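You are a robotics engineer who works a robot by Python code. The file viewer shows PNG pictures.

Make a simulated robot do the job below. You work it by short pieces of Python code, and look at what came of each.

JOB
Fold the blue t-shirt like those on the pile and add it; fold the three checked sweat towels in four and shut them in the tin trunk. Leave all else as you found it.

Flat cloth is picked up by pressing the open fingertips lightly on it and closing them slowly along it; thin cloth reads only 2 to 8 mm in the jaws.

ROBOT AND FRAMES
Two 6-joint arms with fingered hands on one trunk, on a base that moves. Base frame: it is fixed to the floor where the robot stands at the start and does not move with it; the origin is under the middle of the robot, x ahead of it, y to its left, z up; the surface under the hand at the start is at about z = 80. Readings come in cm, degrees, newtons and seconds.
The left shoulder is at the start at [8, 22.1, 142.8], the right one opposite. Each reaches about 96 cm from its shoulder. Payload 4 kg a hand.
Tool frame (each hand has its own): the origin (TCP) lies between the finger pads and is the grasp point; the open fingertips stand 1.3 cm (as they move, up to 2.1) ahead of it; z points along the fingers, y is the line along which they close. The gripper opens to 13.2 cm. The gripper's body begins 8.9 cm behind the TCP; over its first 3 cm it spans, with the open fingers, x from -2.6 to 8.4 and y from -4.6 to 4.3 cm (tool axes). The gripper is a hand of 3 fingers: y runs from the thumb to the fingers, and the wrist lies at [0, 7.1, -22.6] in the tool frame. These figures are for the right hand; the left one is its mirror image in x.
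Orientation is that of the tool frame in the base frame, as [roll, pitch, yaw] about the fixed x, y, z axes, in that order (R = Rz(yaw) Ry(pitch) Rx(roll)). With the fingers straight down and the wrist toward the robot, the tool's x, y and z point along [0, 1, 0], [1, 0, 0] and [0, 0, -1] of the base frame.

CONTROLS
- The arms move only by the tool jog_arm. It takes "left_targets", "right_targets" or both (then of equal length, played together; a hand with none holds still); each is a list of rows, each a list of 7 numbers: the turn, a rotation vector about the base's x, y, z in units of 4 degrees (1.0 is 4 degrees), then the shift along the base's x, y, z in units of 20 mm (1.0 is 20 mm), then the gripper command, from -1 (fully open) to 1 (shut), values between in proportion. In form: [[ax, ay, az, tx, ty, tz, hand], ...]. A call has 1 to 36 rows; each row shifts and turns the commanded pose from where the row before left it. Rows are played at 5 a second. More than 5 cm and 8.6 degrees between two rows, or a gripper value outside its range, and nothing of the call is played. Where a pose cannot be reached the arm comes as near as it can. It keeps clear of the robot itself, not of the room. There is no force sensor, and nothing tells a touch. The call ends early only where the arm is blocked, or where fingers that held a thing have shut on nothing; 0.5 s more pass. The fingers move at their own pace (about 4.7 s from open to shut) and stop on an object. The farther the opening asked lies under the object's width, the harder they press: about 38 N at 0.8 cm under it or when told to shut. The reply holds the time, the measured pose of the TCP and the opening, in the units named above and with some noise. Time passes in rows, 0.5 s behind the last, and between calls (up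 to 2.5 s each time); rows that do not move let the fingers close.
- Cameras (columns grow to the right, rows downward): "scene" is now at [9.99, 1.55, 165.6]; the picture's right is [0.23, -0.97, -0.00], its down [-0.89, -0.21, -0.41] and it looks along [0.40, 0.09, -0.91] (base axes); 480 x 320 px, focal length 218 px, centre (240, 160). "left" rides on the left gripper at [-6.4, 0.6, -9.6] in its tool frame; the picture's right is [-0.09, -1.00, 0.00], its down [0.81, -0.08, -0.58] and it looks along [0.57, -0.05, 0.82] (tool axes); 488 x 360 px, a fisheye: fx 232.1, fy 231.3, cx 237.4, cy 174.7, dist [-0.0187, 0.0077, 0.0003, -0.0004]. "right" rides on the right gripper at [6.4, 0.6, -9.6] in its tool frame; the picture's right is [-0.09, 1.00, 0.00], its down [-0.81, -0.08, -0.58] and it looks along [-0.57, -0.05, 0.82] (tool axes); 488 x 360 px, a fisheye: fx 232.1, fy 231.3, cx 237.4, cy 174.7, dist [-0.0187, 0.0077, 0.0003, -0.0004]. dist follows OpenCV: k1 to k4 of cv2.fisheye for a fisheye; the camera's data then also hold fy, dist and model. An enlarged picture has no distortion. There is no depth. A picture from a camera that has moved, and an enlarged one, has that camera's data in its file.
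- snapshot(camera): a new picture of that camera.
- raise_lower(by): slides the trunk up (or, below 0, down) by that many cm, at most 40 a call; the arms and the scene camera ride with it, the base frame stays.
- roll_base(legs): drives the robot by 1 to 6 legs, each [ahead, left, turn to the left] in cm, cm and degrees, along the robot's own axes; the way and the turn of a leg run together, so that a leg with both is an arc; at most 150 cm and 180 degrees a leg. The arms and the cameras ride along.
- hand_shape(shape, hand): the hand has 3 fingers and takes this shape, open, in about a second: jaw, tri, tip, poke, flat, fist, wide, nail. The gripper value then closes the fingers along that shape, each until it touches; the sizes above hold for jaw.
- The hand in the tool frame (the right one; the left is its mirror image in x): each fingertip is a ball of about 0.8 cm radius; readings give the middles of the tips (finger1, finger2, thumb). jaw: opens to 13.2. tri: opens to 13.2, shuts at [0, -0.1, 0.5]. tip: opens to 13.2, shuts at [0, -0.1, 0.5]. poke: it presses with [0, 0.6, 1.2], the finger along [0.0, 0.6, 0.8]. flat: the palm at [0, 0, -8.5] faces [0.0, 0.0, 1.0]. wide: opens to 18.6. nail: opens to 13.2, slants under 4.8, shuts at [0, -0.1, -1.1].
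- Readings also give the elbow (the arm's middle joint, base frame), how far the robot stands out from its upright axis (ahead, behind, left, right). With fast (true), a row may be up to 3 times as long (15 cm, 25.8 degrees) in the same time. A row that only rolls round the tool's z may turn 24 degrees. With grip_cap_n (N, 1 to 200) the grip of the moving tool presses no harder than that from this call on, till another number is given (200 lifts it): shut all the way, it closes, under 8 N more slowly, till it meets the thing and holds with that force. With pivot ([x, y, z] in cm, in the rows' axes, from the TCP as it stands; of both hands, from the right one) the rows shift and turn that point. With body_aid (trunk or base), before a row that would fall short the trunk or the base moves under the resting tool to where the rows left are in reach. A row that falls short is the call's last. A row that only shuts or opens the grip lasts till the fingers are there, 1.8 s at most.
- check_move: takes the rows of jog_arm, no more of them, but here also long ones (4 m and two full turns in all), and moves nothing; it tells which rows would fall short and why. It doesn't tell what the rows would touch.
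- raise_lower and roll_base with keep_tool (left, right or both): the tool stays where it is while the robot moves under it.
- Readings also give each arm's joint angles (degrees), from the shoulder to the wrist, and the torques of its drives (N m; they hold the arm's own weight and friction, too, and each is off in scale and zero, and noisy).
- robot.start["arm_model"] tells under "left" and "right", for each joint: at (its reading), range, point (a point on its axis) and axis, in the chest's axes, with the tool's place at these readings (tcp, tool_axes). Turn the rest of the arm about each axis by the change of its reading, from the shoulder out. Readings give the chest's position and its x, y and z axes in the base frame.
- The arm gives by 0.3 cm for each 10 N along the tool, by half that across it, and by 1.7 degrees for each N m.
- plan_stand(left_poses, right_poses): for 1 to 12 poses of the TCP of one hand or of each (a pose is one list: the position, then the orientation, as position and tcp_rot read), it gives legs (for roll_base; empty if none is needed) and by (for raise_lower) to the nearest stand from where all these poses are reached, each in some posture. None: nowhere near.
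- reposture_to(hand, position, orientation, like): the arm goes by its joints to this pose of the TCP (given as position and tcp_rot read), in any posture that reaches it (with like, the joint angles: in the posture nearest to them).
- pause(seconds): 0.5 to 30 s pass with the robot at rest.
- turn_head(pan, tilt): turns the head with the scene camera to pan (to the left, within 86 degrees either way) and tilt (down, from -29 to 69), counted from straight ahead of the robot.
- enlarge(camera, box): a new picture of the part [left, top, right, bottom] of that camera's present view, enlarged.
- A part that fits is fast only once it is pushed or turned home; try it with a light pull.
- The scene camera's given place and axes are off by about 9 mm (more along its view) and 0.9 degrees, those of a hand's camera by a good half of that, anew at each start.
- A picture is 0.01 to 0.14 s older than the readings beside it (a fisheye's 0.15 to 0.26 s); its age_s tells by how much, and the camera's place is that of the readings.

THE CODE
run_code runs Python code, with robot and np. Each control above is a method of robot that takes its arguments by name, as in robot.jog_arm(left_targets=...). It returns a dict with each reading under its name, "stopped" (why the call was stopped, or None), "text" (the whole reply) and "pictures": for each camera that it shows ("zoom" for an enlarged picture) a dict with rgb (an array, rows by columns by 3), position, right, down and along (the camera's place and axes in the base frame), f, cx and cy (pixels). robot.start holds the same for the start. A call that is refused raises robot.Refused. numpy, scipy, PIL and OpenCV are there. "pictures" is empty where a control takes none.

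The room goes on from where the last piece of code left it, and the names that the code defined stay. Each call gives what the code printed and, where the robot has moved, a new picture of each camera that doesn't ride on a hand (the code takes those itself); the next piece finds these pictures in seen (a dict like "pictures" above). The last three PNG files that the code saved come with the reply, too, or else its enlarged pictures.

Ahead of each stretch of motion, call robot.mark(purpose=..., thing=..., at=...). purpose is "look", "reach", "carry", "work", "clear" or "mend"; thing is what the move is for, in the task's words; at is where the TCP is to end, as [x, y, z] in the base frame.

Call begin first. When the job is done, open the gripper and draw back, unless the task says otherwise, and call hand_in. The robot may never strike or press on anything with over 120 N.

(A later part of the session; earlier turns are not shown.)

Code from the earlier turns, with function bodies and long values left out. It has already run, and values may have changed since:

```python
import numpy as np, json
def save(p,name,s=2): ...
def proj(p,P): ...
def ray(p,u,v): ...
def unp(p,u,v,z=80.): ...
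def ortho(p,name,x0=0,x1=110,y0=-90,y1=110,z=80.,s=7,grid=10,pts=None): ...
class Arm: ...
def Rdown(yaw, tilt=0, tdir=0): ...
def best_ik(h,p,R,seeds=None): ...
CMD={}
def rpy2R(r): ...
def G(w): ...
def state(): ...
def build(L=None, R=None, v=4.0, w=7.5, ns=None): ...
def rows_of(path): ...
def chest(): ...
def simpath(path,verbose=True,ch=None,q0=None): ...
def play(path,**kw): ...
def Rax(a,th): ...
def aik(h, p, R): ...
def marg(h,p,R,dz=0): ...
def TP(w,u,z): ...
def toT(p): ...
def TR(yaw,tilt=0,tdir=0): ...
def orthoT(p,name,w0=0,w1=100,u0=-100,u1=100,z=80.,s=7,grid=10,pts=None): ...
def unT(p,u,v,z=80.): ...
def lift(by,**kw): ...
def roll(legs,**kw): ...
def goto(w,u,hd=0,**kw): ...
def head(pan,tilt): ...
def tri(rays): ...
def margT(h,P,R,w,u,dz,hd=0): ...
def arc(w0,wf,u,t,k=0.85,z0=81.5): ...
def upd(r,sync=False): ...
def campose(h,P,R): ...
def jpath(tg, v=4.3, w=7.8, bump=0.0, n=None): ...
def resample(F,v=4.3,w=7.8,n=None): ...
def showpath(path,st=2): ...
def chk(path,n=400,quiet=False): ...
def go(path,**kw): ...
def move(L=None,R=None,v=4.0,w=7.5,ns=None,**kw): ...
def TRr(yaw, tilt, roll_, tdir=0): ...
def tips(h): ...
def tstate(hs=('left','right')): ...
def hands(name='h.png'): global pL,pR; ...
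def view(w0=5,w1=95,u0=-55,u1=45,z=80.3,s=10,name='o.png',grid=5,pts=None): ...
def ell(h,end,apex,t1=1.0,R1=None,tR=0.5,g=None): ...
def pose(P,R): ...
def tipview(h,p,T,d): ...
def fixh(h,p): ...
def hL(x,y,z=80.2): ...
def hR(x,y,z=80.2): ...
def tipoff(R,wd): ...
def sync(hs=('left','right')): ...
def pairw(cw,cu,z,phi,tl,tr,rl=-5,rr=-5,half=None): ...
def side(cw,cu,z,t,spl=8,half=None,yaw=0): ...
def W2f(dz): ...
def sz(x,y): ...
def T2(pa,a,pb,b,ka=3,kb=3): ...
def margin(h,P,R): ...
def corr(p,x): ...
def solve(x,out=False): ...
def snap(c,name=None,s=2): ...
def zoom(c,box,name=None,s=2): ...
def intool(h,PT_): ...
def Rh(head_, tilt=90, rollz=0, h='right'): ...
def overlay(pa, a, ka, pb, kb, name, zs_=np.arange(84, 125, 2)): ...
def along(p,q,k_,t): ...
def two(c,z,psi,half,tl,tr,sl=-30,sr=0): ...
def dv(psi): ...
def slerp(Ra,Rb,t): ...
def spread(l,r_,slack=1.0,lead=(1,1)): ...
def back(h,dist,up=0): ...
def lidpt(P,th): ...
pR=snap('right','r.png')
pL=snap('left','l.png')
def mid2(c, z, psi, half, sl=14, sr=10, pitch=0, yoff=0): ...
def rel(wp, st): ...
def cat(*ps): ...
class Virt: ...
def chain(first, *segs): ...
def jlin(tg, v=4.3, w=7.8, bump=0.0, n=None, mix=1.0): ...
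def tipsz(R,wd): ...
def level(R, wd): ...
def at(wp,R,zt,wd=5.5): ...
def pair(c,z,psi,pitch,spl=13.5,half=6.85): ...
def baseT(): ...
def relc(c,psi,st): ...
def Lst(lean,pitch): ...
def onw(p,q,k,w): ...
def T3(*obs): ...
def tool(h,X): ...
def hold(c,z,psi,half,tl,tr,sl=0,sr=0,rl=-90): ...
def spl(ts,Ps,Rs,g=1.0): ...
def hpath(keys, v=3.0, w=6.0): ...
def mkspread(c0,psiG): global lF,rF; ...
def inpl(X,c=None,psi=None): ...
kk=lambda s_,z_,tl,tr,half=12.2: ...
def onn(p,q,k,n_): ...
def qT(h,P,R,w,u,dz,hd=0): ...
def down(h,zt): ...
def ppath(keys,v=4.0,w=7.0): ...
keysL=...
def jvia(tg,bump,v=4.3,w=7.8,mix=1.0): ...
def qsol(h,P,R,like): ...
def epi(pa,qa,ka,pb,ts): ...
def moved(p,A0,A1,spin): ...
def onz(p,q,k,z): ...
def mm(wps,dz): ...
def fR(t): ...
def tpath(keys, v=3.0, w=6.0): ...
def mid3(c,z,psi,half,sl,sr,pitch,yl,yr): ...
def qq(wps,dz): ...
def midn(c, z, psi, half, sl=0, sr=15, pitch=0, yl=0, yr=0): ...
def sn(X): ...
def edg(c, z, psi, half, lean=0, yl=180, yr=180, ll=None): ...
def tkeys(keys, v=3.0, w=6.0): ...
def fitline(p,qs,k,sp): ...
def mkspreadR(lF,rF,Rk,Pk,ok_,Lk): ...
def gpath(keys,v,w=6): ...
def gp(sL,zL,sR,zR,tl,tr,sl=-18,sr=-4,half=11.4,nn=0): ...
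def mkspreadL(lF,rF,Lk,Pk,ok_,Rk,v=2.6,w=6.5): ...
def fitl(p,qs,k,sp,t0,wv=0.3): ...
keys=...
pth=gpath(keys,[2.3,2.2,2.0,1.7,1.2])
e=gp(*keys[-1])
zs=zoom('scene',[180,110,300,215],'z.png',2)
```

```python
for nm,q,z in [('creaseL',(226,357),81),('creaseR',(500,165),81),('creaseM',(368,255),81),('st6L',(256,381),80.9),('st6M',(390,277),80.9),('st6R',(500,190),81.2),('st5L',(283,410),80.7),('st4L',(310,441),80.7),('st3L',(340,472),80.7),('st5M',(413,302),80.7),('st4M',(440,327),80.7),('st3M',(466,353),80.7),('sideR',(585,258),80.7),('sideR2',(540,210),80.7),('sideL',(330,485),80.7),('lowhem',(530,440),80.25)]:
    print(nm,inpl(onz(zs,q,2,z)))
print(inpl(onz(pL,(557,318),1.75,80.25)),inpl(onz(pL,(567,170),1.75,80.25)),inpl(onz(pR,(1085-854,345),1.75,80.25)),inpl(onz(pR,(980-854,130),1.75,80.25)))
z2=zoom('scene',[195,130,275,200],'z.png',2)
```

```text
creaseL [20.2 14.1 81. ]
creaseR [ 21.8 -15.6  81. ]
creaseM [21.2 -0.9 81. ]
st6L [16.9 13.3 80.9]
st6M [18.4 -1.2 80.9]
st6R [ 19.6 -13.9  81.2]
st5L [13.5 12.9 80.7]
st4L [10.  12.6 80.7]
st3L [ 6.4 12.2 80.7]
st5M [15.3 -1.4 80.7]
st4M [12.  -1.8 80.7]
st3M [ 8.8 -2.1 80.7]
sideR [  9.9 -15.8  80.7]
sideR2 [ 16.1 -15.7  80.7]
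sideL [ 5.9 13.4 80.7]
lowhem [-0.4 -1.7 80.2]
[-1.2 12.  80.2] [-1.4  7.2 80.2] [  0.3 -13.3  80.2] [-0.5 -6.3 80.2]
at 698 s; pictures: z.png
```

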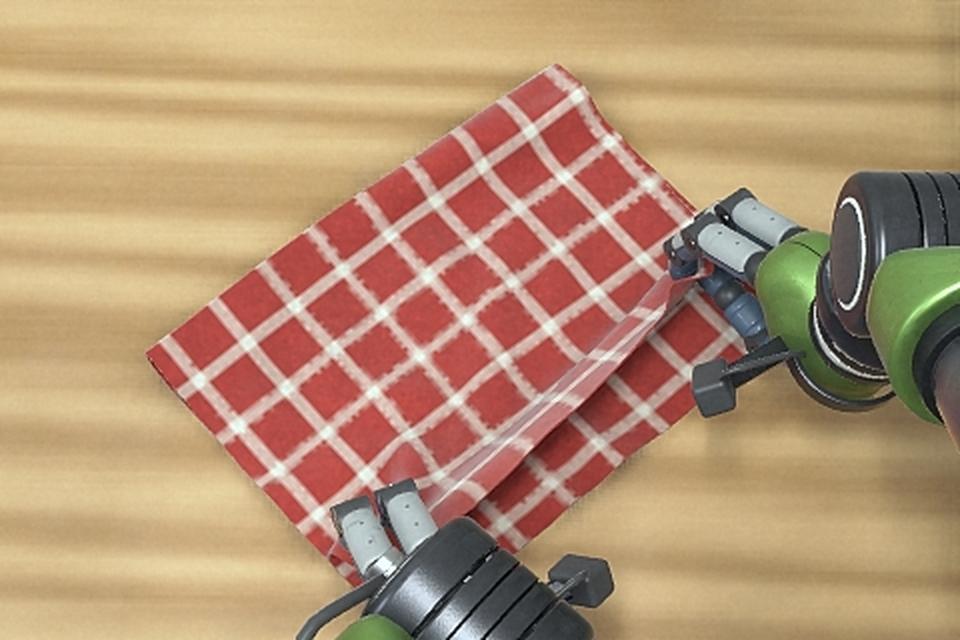

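```python
robot.mark(purpose='clear',thing='red sweat towel',at=[float(x) for x in back('right',9,5).round(1)])
ok=move(L=[(back('left',0.5,-0.2),None,G(2.8)),(back('left',5.5,0),None,G(3.0)),(back('left',9,5),None,G(4))],
        R=[(back('right',0.5,-0.2),None,G(2.8)),(back('right',5.5,0),None,G(3.0)),(back('right',9,5),None,G(4))],v=[1,1.1,2.5],ns=[6,0,0])
tstate(); hands()
zs=zoom('scene',[190,130,280,205],'z.png',2)
```

```text
left T [ 41.12 -14.59  89.1 ] cmd-meas [ 0.06 -0.15 -0.1 ] w 3.8 tipz [89.98 90.08 85.85] tq [-1.23, 6.18, 0.14, 7.12, -0.25, 0.0, 0.02]
right T [ 58.49 -33.6   89.15] cmd-meas [ 0.04 -0.05 -0.15] w 3.84 tipz [90.23 90.14 85.9 ] tq [0.58, 14.24, -0.35, 9.34, 0.43, -0.03, -0.19]
at 702 s; pictures: scene, h.png, z.png
```

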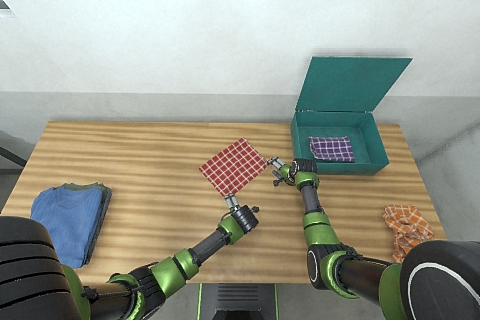

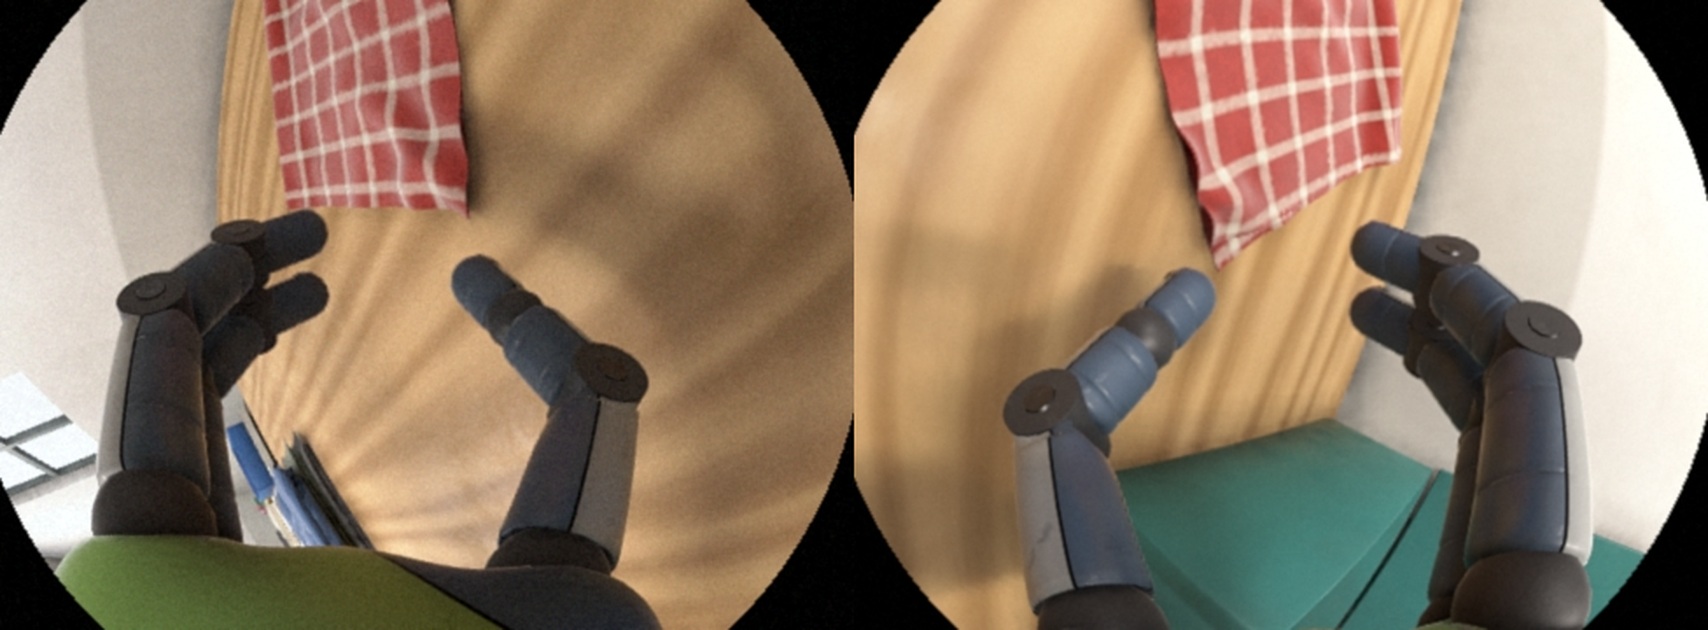

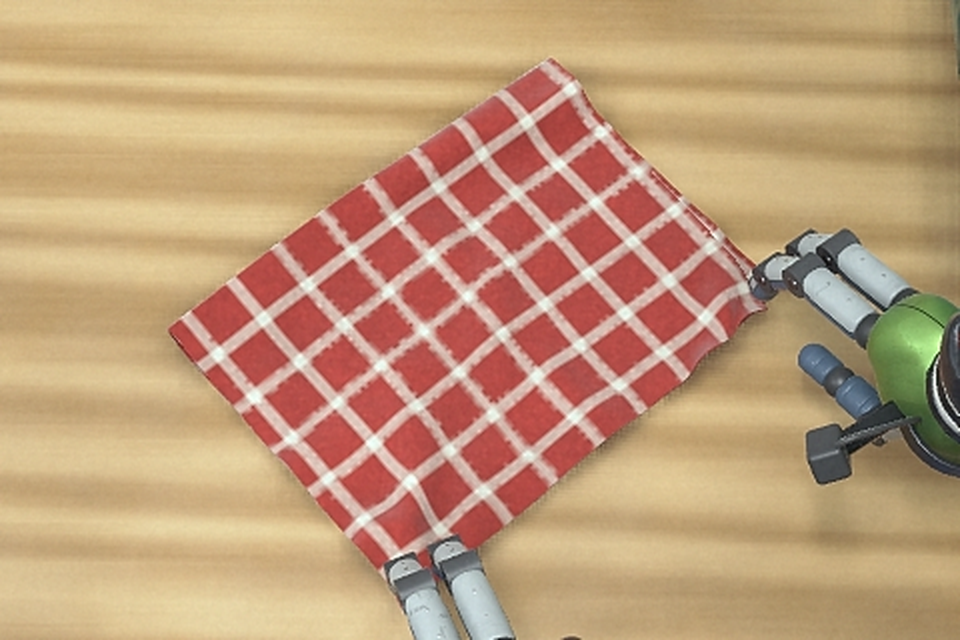

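```python
pts=np.array([onz(zs,q,2,80.7) for q in [(368,182),(397,219),(432,259),(468,297),(503,338),(538,376),(574,413),(600,445)]])
print(pts.round(1))
for nm,q in dict(cL=(168,329),cR=(550,58),hR=(768,308),sL=(385,578)).items(): print(nm,onz(zs,q,2,80.7).round(1))
v=pts[-1]-pts[0]; psiM=float(np.degrees(np.arctan2(v[1],v[0]))); cM=(pts[0][:2]+pts[-1][:2])/2; print(cM,psiM,np.linalg.norm(v))
print([sn(p) for p in pts])
for dz in(3,6,9,12,15.4):
    for sl,sr in((5,20),(10,15)):
        W=mid2(cM,80.5,psiM,7.3,sl,sr); print(dz,sl,sr,mm(W,dz),qq(W,dz))
```

```text
[[ 71.3  -8.7  80.7]
 [ 68.7 -10.6  80.7]
 [ 66.  -12.9  80.7]
 [ 63.5 -15.1  80.7]
 [ 60.8 -17.3  80.7]
 [ 58.4 -19.4  80.7]
 [ 56.1 -21.5  80.7]
 [ 54.1 -23.   80.7]]
cL [61.   2.5 80.7]
cR [ 80.7 -19.9  80.7]
hR [ 63.1 -33.1  80.7]
sL [ 45.9 -11.1  80.7]
[ 62.69143652 -15.86233639] -140.2484057774522 22.314450240642895
[array([-11.2,   0. ]), array([-8. , -0.2]), array([-4.4, -0.2]), array([-1.1, -0.1]), array([ 2.4, -0.1]), array([ 5.6, -0.1]), array([8.7, 0.1]), array([11.2,  0. ])]
3 5 20 [23, 51] [(-8, 37, 40, -50, 119), (-30, 77, -41, -64, -80)]
3 10 15 [12, 47] [(-7, 26, 45, -50, 115), (-30, 74, -41, -68, -83)]
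6 5 20 [-99, 55] [None, (-30, 70, -43, -60, -76)]
6 10 15 [-99, 51] [None, (-30, 68, -42, -64, -79)]
9 5 20 [-99, 48] [None, (-30, 62, -46, -56, -71)]
9 10 15 [-99, 45] [None, (-30, 59, -45, -59, -74)]
12 5 20 [-99, 39] [None, (-30, 53, -50, -51, -65)]
12 10 15 [-99, 35] [None, (-30, 49, -48, -55, -68)]
15.4 5 20 [-99, 23] [None, (-30, 37, -57, -45, -54)]
15.4 10 15 [-99, 18] [None, (-30, 32, -55, -48, -58)]
at 702 s; pictures: none, as the robot has not moved
```

```python
cP=cM-0.6*dv(psiM)
W=mid2(cP,97.9,psiM,7.3,5,20)
RL,RR=level(W[0][1],4),level(W[1][1],4)
pth=jlin({'left':(W[0][0],RL,G(5.5)),'right':(W[1][0],RR,G(5.5))},bump=1.5)
showpath(pth,2); simpath(pth)
print([round(min(tipsz(p[1],5)+p[0][2]),1) for p in pth['left']][:8],[round(min(tipsz(p[1],5)+p[0][2]),1) for p in pth['right']][:8])
print(chk(pth))
```

```text
left [[43, -14, 90], [47, -14, 92], [50, -13, 93], [54, -13, 95], [58, -12, 96], [61, -12, 97], [65, -11, 97], [69, -11, 98]]
right [[58, -33, 90], [58, -31, 92], [58, -29, 93], [58, -27, 95], [58, -26, 96], [58, -24, 97], [58, -22, 97], [58, -20, 98]]
left rows 15 maxerr 0.00 bad [] qmin [-46.  -7.   0.  49.  -7. -78.  78.] qmax [ -9.  33.   0.  86.  33. -59. 128.] end [ -9.  33.   0.  49.  33. -59. 128.] step 5
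right rows 15 maxerr 0.00 bad [] qmin [-27.   3.   0.  74. -33. -73. -89.] qmax [ -0.   7.   0.  86.   4. -69. -45.] end [-27.   7.   0.  86. -33. -70. -89.] step 4
[np.float64(86.3), np.float64(87.3), np.float64(88.3), np.float64(89.3), np.float64(90.2), np.float64(91.1), np.float64(91.9), np.float64(92.7)] [np.float64(86.3), np.float64(87.2), np.float64(88.2), np.float64(89.1), np.float64(90.0), np.float64(90.9), np.float64(91.7), np.float64(92.4)]
every row is in reach
True
at 702 s; pictures: scene
```

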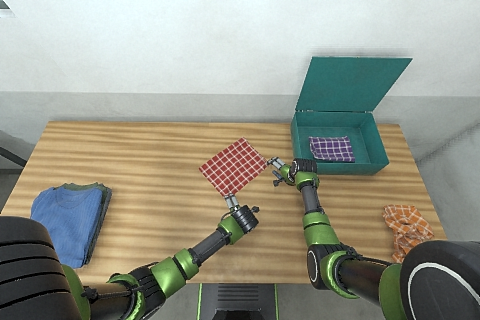

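```python
robot.mark(purpose='reach',thing='red sweat towel',at=[float(x) for x in (W[0][0]-[0,0,17.5]).round(1)])
ok=go(pth)
if ok: lift(-12.4)
tstate(); hands()
for h in('left','right'): print(h,[sn(t).tolist() for t in tips(h)])
```

```text
left T [ 68.68 -10.65  85.63] cmd-meas [0. 0. 0.] w 5.36 tipz [84.25 84.36 84.32] tq [-0.35, 27.45, -0.58, 7.56, 0.69, 0.26, -0.04]
right T [ 57.48 -20.05  85.72] cmd-meas [0. 0. 0.] w 5.36 tipz [84.27 85.07 84.24] tq [-0.76, 18.73, -0.28, 9.5, -0.44, 0.16, 0.01]
left [[-9.1, -3.6], [-6.7, -3.7], [-7.9, 3.3]]
right [[7.6, -3.6], [5.4, -3.6], [6.5, 3.5]]
at 708 s; pictures: scene, h.png
```

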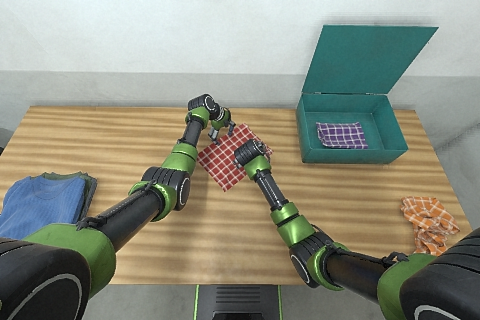

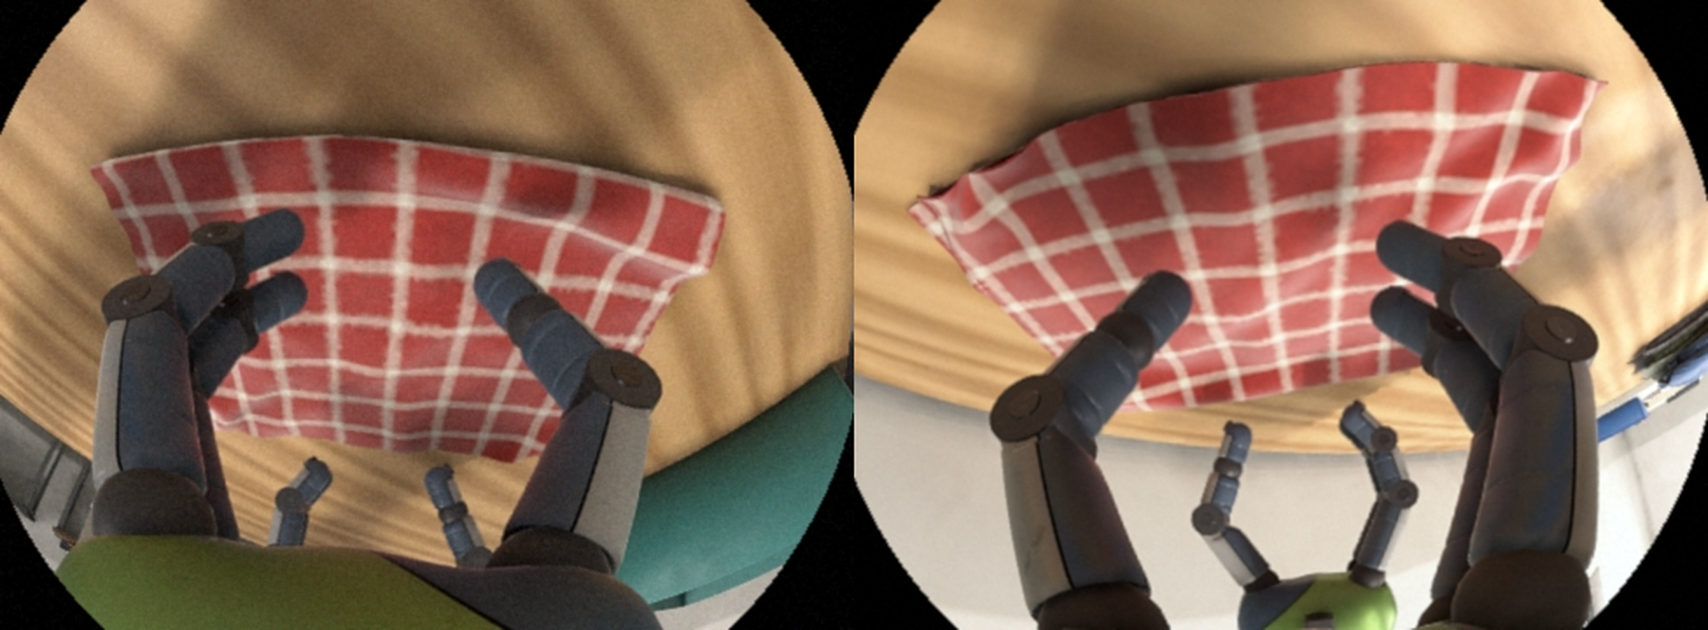

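```python
for nm,q in dict(crease=(405,142),x6=(404,203),x5=(401,271),x4=(397,326),cornL=(93,168),cornR=(724,205)).items(): print('L',nm,sn(onz(pL,q,1.75,80.7)))
for nm,q in dict(hem=(1240,85),x1=(1252,141),x2=(1266,215),x3=(1275,272),cornA=(910,209),cornB=(1607,82)).items(): print('R',nm,sn(onz(pR,(q[0]-854,q[1]),1.75,80.7)))
```

```text
L crease [-10.9  -0.1]
L x6 [-8.2  0.1]
L x5 [-4.7  0.2]
L x4 [-1.2  0.2]
L cornL [ -9.9 -15.9]
L cornR [-10.9  15.4]
R hem [11.1  0.2]
R x1 [8.9 0.1]
R x2 [ 5.4 -0. ]
R x3 [ 1.8 -0.1]
R cornA [10.2 15. ]
R cornB [ 11.7 -15. ]
at 708 s; pictures: none, as the robot has not moved
```

```python
dn=TP(*(0.25*dv(psiM+90)),0)
PL=down('left',79.9)+dn
robot.mark(purpose='reach',thing='red sweat towel',at=[float(x) for x in PL.round(1)])
ok=move(L=[(PL+[0,0,1.2],None,None),(PL,None,None)],v=[2,0.6])
tstate(('left',))
ok=move(L=[(None,None,G(0.4)),(None,None,1.0)],ns=[11,2])
tstate(('left',))
robot.mark(purpose='work',thing='red sweat towel',at=[float(x) for x in (PL+[0,0,6]).round(1)])
ok=move(L=[(PL+[0,0,6.5]+TP(*(0.8*dv(psiM)),0),None,None)],v=1.1)
tstate(); hands()
zs=zoom('scene',[185,100,295,200],'z.png',2)
```

```text
left T [ 68.99 -10.9   81.53] cmd-meas [-0.15  0.06 -0.25] w 5.4 tipz [80.16 80.25 80.24] tq [-0.17, 22.89, -0.13, 4.61, 0.08, 0.23, -0.15]
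left T [ 68.91 -10.86  81.39] cmd-meas [-0.07  0.02 -0.11] w 1.1 tipz [80.26 80.37 80.61] tq [0.52, 24.88, -1.12, 6.56, 0.46, 0.4, -0.18]
left T [ 68.21 -11.4   87.7 ] cmd-meas [0.02 0.05 0.08] w 1.1 tipz [86.55 86.68 86.92] tq [0.28, 25.49, -0.22, 8.11, 0.49, 0.26, 0.07]
right T [ 57.51 -20.05  85.68] cmd-meas [-0.02 -0.    0.04] w 5.36 tipz [84.23 85.03 84.2 ] tq [-0.82, 17.95, -0.24, 8.9, -0.22, 0.06, -0.08]
at 718 s; pictures: scene, h.png, z.png
```

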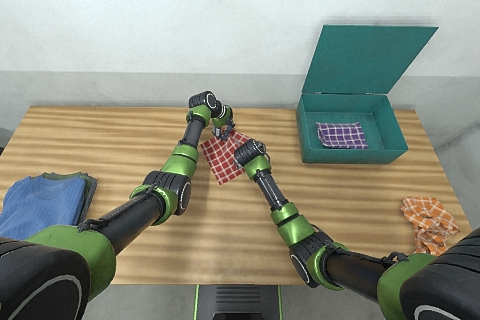

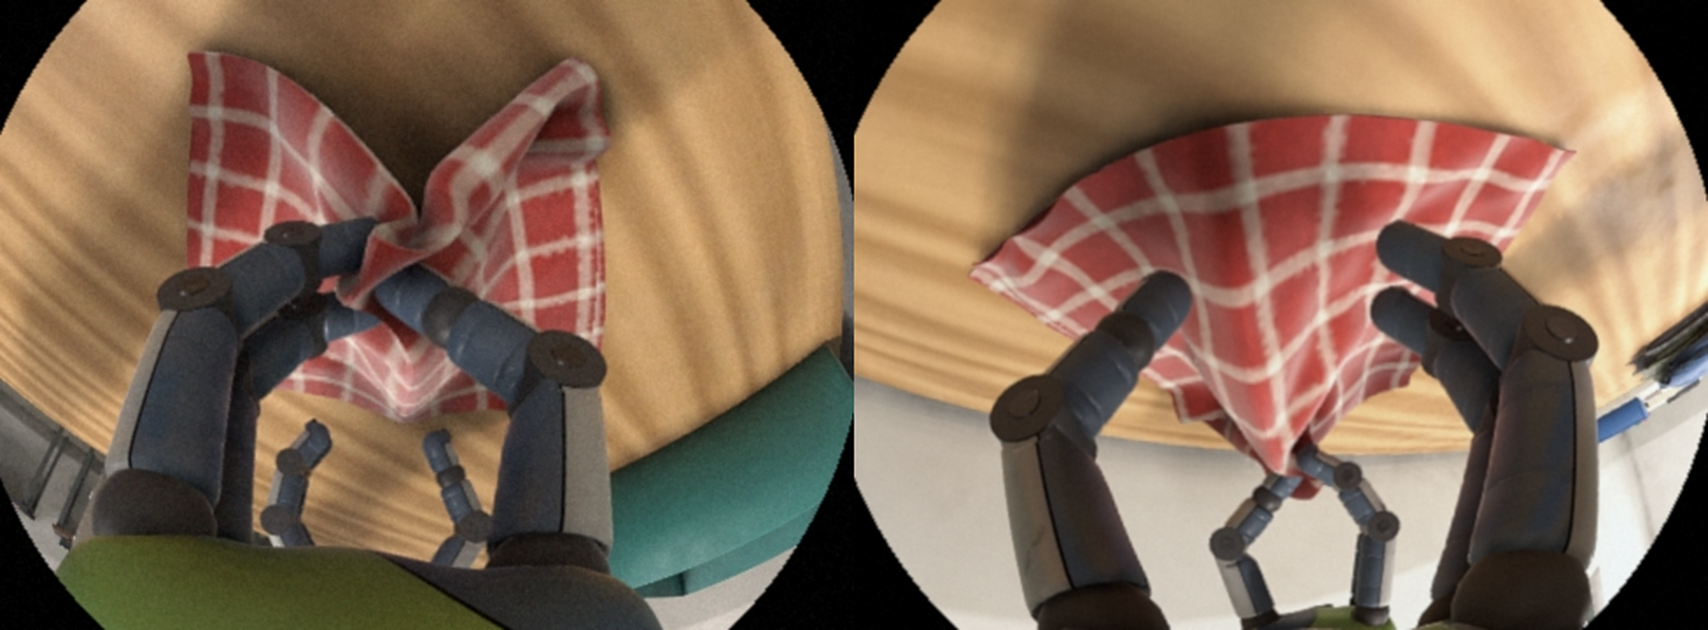

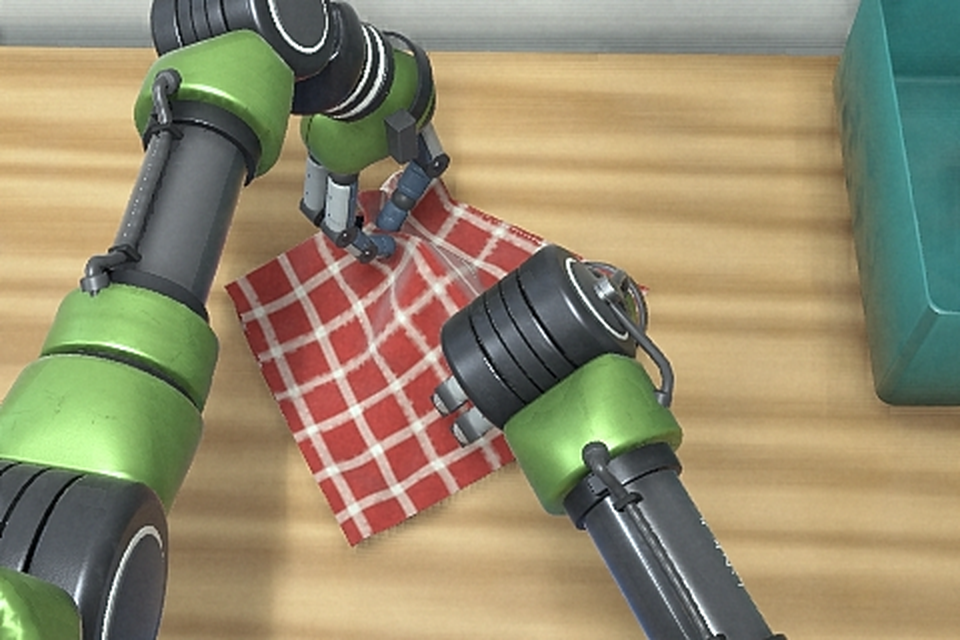

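```python
zl=zoom('left',[160,170,300,270],'zl.png',2)
zr=zoom('right',[130,40,330,280],'zr.png',2)
X,e=T3((pL,(400,421),1.75),(pR,(1238-854,122),1.75)); print(X,e,sn(X))
```

```text
[ 55.4 -23.1  81.6] [0.36, 0.36] [10.2  0.9]
at 718 s; pictures: zl.png, zr.png
```

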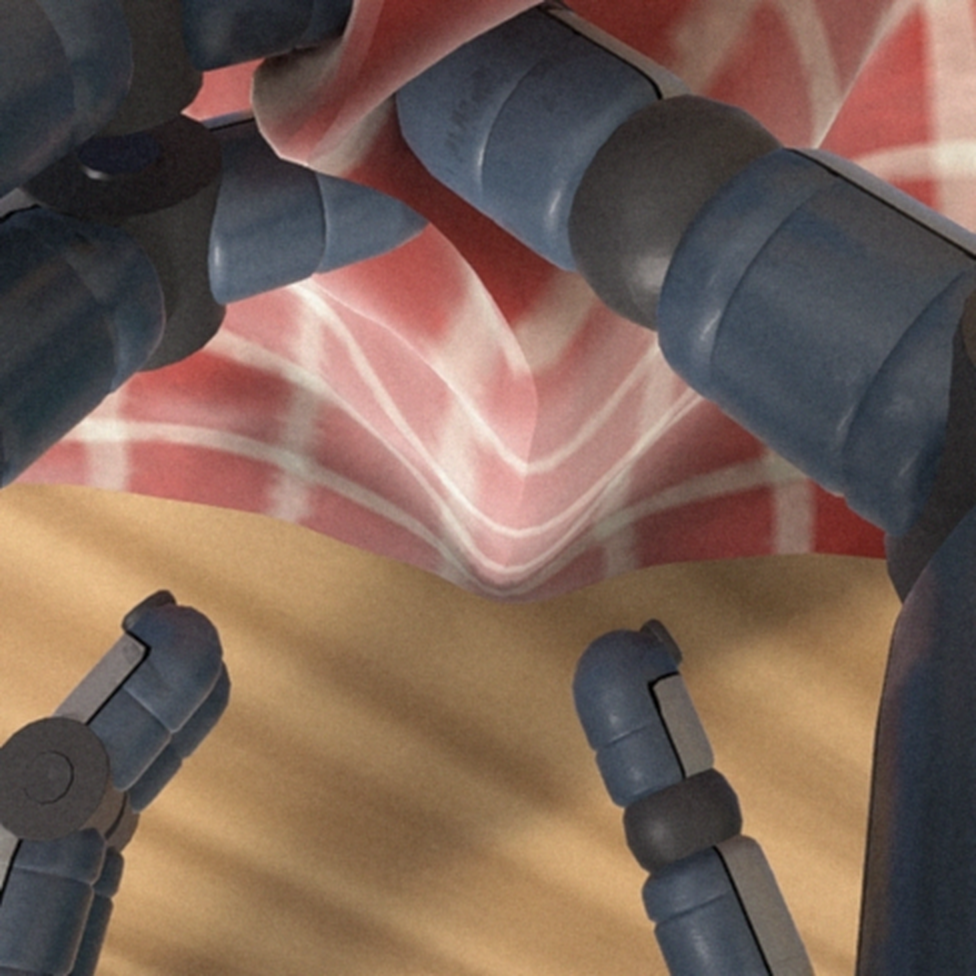

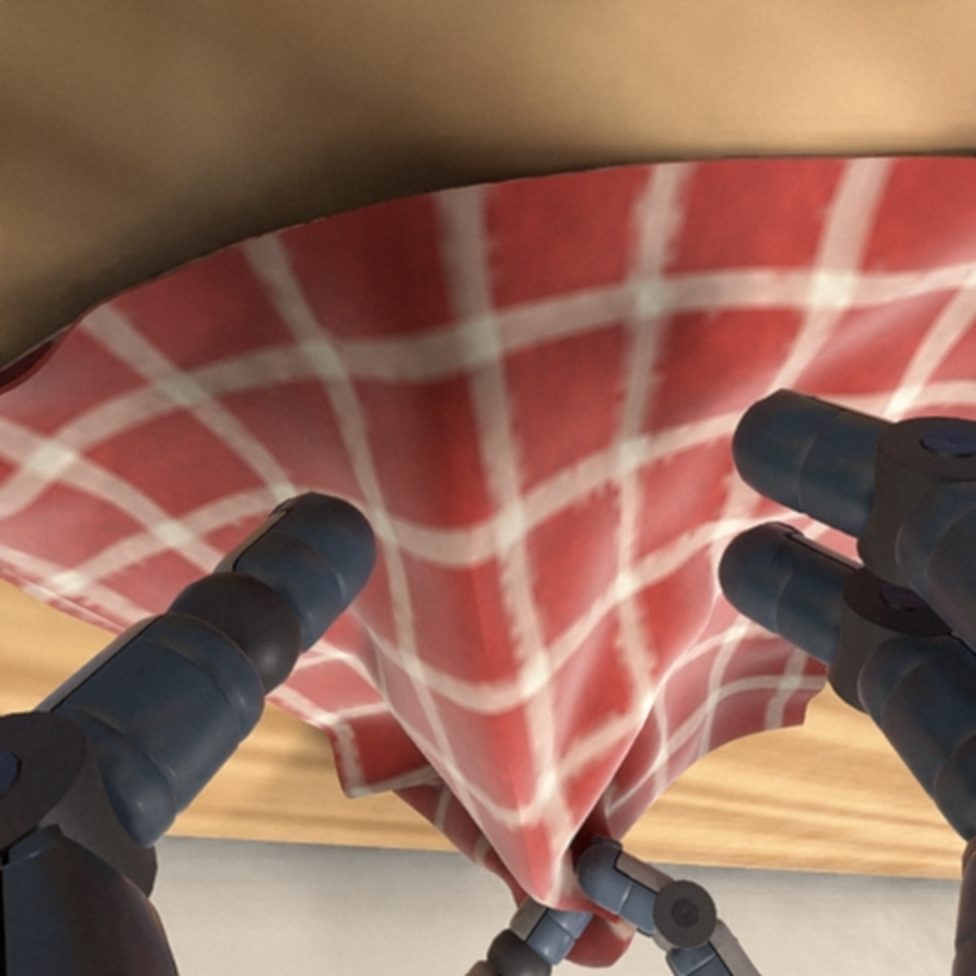

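```python
for nm,q,z in [('4x1',(322,357),81),('5x1',(482,343),81.5),('6x1',(650,297),80.8),('4x2',(390,535),81.5),('5x2',(508,523),82.5),('6x2',(628,452),81),('3x1',(185,388),80.7),('7x1',(830,288),80.7),('3x2',(290,495),80.7),('hem5',(462,188),81),('hem6',(672,163),80.7),('hem4',(260,238),80.7)]:
    print(nm,sn(onz(zr,q,2,z)))
print([sn(t).tolist() for t in tips('right')])
```

```text
4x1 [7.  3.5]
5x1 [7.2 0.5]
6x1 [ 7.1 -2.7]
4x2 [2.2 3.4]
5x2 [3.2 0.6]
6x2 [ 3.2 -2.3]
3x1 [6.6 6.3]
7x1 [ 6.7 -6.2]
3x2 [3.1 5.5]
hem5 [9.8 0.5]
hem6 [ 9.6 -2.9]
hem4 [9.3 3.9]
[[7.6, -3.6], [5.4, -3.6], [6.5, 3.5]]
at 718 s; pictures: none, as the robot has not moved
```

```python
PR=down('right',79.9)+TP(*(0.5*dv(psiM+90)-1.0*dv(psiM)),0)
robot.mark(purpose='reach',thing='red sweat towel',at=[float(x) for x in PR.round(1)])
ok=move(R=[(PR+[0,0,1.5],None,None),(PR,None,None)],v=[1.6,0.7])
ok=ok and move(R=[(None,None,G(0.4)),(None,None,1.0)],ns=[11,2])
tstate(('right',))
PR2=PR+[0,0,6.3]+TP(*(0.3*dv(psiM)),0)
robot.mark(purpose='work',thing='red sweat towel',at=[float(x) for x in PR2.round(1)])
ok=ok and move(R=[(PR2,None,None)],v=1.2)
tstate(); hands()
zs=zoom('scene',[185,100,295,200],'z.png',2)
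```

```text
right T [ 58.65 -19.76  81.58] cmd-meas [-0.08 -0.04 -0.16] w 1.18 tipz [80.25 81.14 80.84] tq [-0.12, 15.24, 0.51, 6.23, -0.31, -0.3, -0.36]
left T [ 68.24 -11.39  87.71] cmd-meas [-0.02  0.04  0.07] w 1.1 tipz [86.48 86.69 86.93] tq [-0.04, 25.69, -0.45, 6.7, 0.61, 0.38, 0.0]
right T [ 58.4  -19.96  87.63] cmd-meas [-0.06 -0.03  0.09] w 1.14 tipz [86.3  87.11 86.84] tq [-0.2, 19.41, 0.02, 9.8, -0.2, 0.04, -0.22]
at 726 s; pictures: scene, h.png, z.png
```

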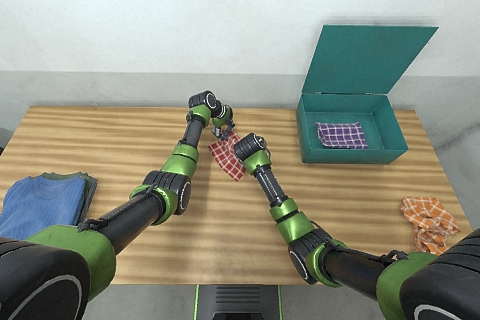

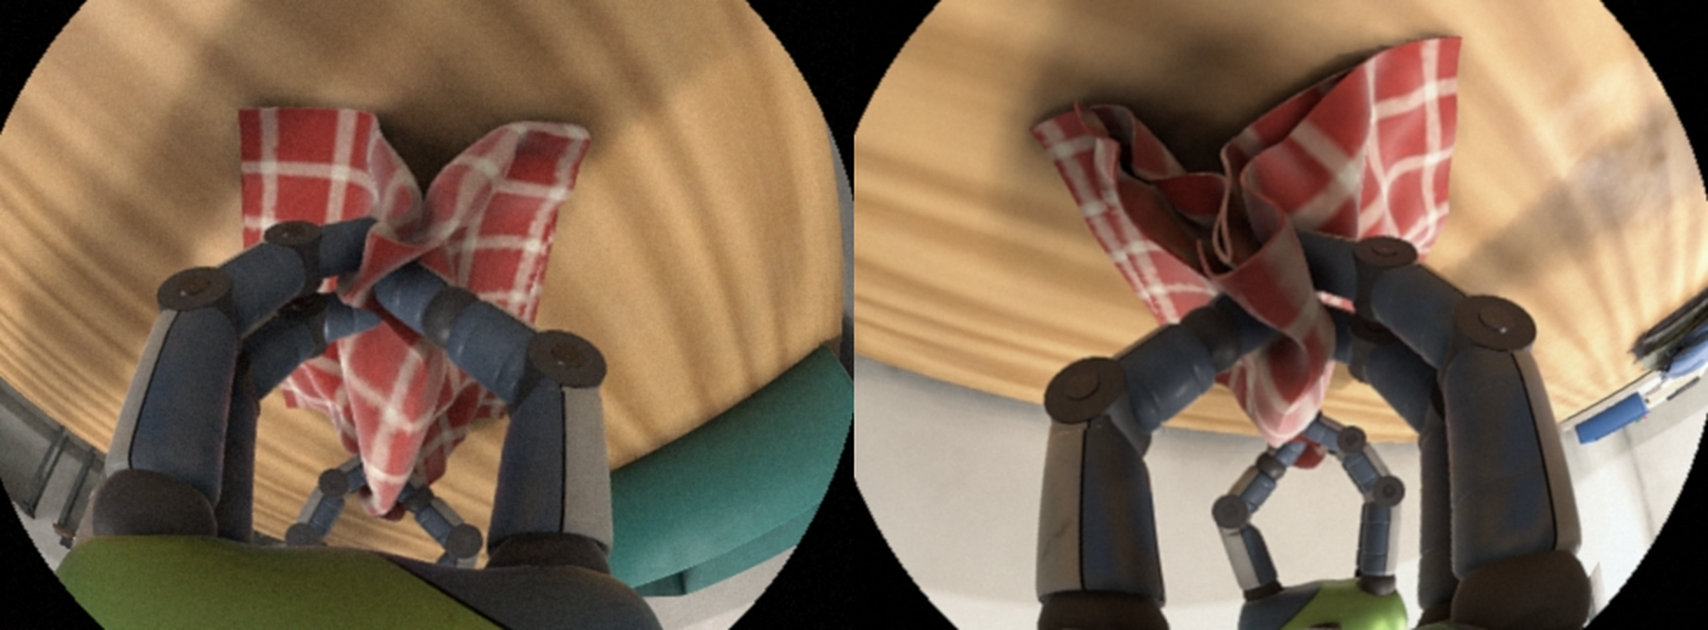

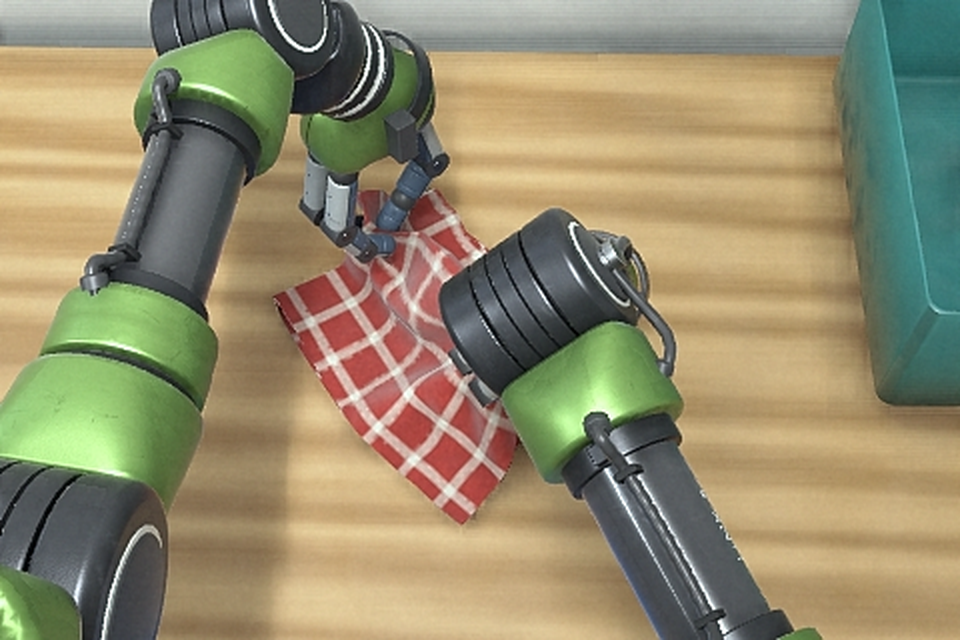

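```python
zr=zoom('right',[90,10,360,280],'zr.png',2)
print(baseT(),chest()[0])
try: print(keysL)
except Exception as e: print(e)
cc,pp=relc((76,-66),-95,(2.5,-69.5,3,0)); print(cc,pp)
cN=(toT(CMD['left'][0])+toT(CMD['right'][0]))/2; o=toT(CMD['right'][0]-CMD['left'][0]); print(cN,np.linalg.norm(o[:2])/2,np.degrees(np.arctan2(o[1],o[0])))
```

```text
(np.float64(2.189056112317924), np.float64(-19.060758991633136), 0.6000000000000014) [  7.69 -17.47 145.92]
[(75.9, -67.5, 110.4, -95.6, np.float64(6.789810380268363), 12.5, 12.5, 27, -15), (81.5, -66.3, 102, -93, np.float64(6.789810380268363), 11.5, 11.5, 29, -14), (84.5, -66.1, 94.8, -91, np.float64(6.789810380268363), 11.5, 11.5, 30, -13), (80.8, -66.1, 93, -91, np.float64(6.789810380268363), 11.5, 11.5, 30, -13), (76.6, -66.1, 89.3, -91, np.float64(6.789810380268363), 11.5, 11.5, 27, -13), (73.4, -66.1, 85.9, -91, np.float64(6.789810380268363), 11.5, 11.5, 22, -13), (71.3, -66.1, 84.2, -91, np.float64(6.789810380268363), 11.5, 11.5, 16, -13), (69.6, -66.1, 83.2, -91, np.float64(6.789810380268363), 11.5, 11.5, 12, -13)]
[ 75.64837482 -14.79127477] -94.4
[ 63.28320327 -15.67170628  87.7495771 ] 6.562737010565756 -138.85454528874322
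at 726 s; pictures: zr.png
```

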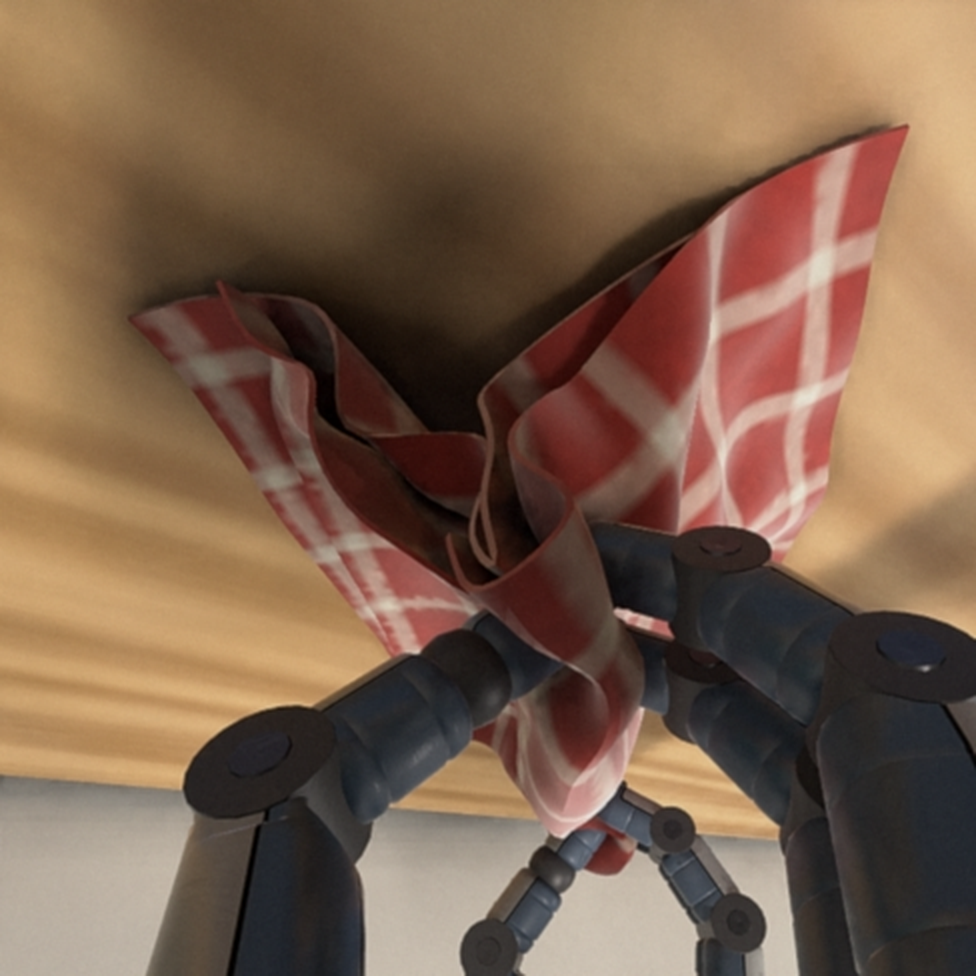

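```python
hf=6.95
keys=[(cN[0],cN[1],87.75,-138.9,6.56,5,20,0,0),(cN[0]+0.3,cN[1],97,-138.9,hf,6,19,0,0),(68.5,-15.3,104.5,-120,hf,9,16,10,-6),(cc[0],cc[1],110.5,pp,hf,12.5,12.5,27,-15)]
pth=ppath(keys,v=[1.8,2.6,2.6],w=6)
showpath(pth,2); simpath(pth)
robot.mark(purpose='carry',thing='red sweat towel',at=[float(x) for x in TP(69.6,-73,85.5).round(1)])
ok=go(pth)
tstate(); hands()
zs=zoom('scene',[185,60,305,180],'z.png',2)
```

```text
left [[68, -11, 89], [69, -11, 92], [69, -11, 95], [70, -11, 99], [71, -10, 103], [73, -9, 106], [75, -8, 108], [76, -8, 110]]
right [[58, -20, 89], [58, -20, 92], [58, -20, 95], [60, -21, 99], [63, -21, 103], [67, -22, 106], [71, -22, 108], [75, -22, 110]]
left rows 15 maxerr 0.00 bad [] qmin [ -9.  25.   0.  60.  25. -76. 133.] qmax [ -3.  30.   0.  94.  32. -54. 161.] end [ -4.  25.   0.  94.  25. -54. 161.] step 4
right rows 15 maxerr 0.00 bad [] qmin [ -29.    8.    0.   91.  -36.  -85. -136.] qmax [-19.  25.   0. 102. -26. -59. -93.] end [ -19.   25.    0.   94.  -26.  -59. -136.] step 5
left T [ 76.17  -7.86 110.43] cmd-meas [ 0.01 -0.    0.07] w 1.06 tipz [108.9  109.02 109.92] tq [-0.2, 23.24, -0.53, 7.71, 0.11, 0.85, -0.13]
right T [ 75.21 -21.65 110.52] cmd-meas [-0.09 -0.08 -0.02] w 1.06 tipz [108.93 109.63 109.97] tq [0.61, 25.25, -0.49, 10.34, -0.37, 0.47, -0.15]
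at 731 s; pictures: scene, h.png, z.png
```

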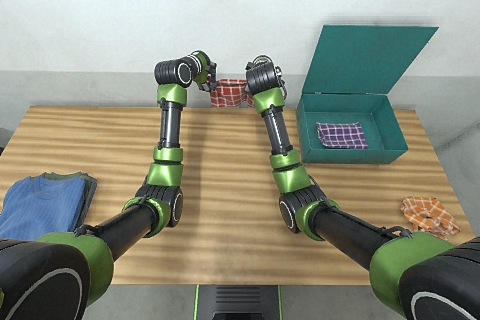

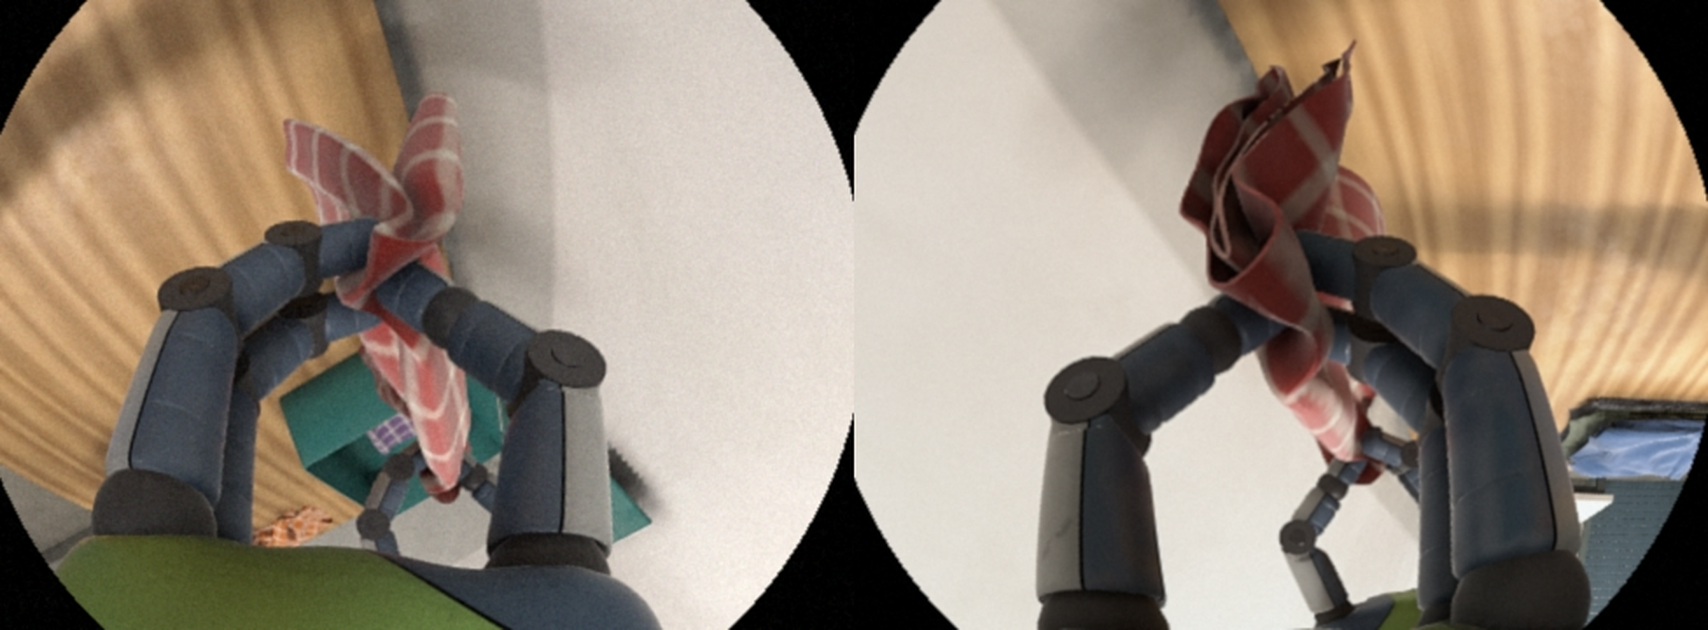

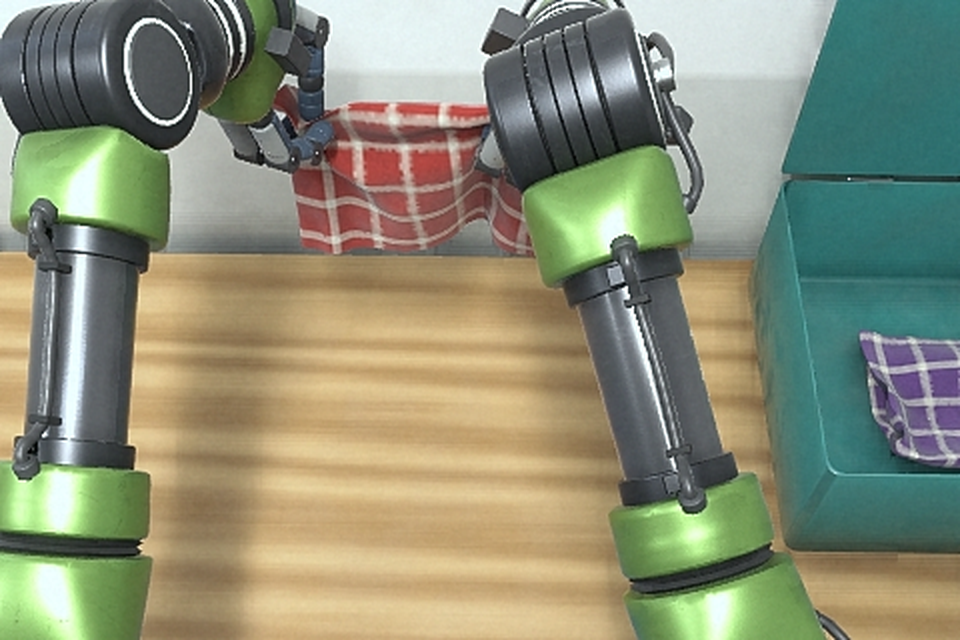

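```python
goto(2.5,-69.5,0)
bw,bu,bh=baseT()
tstate(); hands()
zs=zoom('scene',[170,60,330,190],'z.png',2)
```

```text
base T [  2.5 -69.1   0. ] -0.1
left T [ 76.65 -59.29 110.45] cmd-meas [0. 0. 0.] w 1.06 tipz [108.92 109.04 109.94] tq [0.49, 23.79, -0.49, 8.4, 0.11, 0.79, -0.13]
right T [ 75.53 -73.08 110.51] cmd-meas [0. 0. 0.] w 1.06 tipz [108.92 109.62 109.96] tq [-0.25, 25.63, -0.16, 9.48, -0.4, 0.42, -0.36]
at 735 s; pictures: scene, h.png, z.png
```

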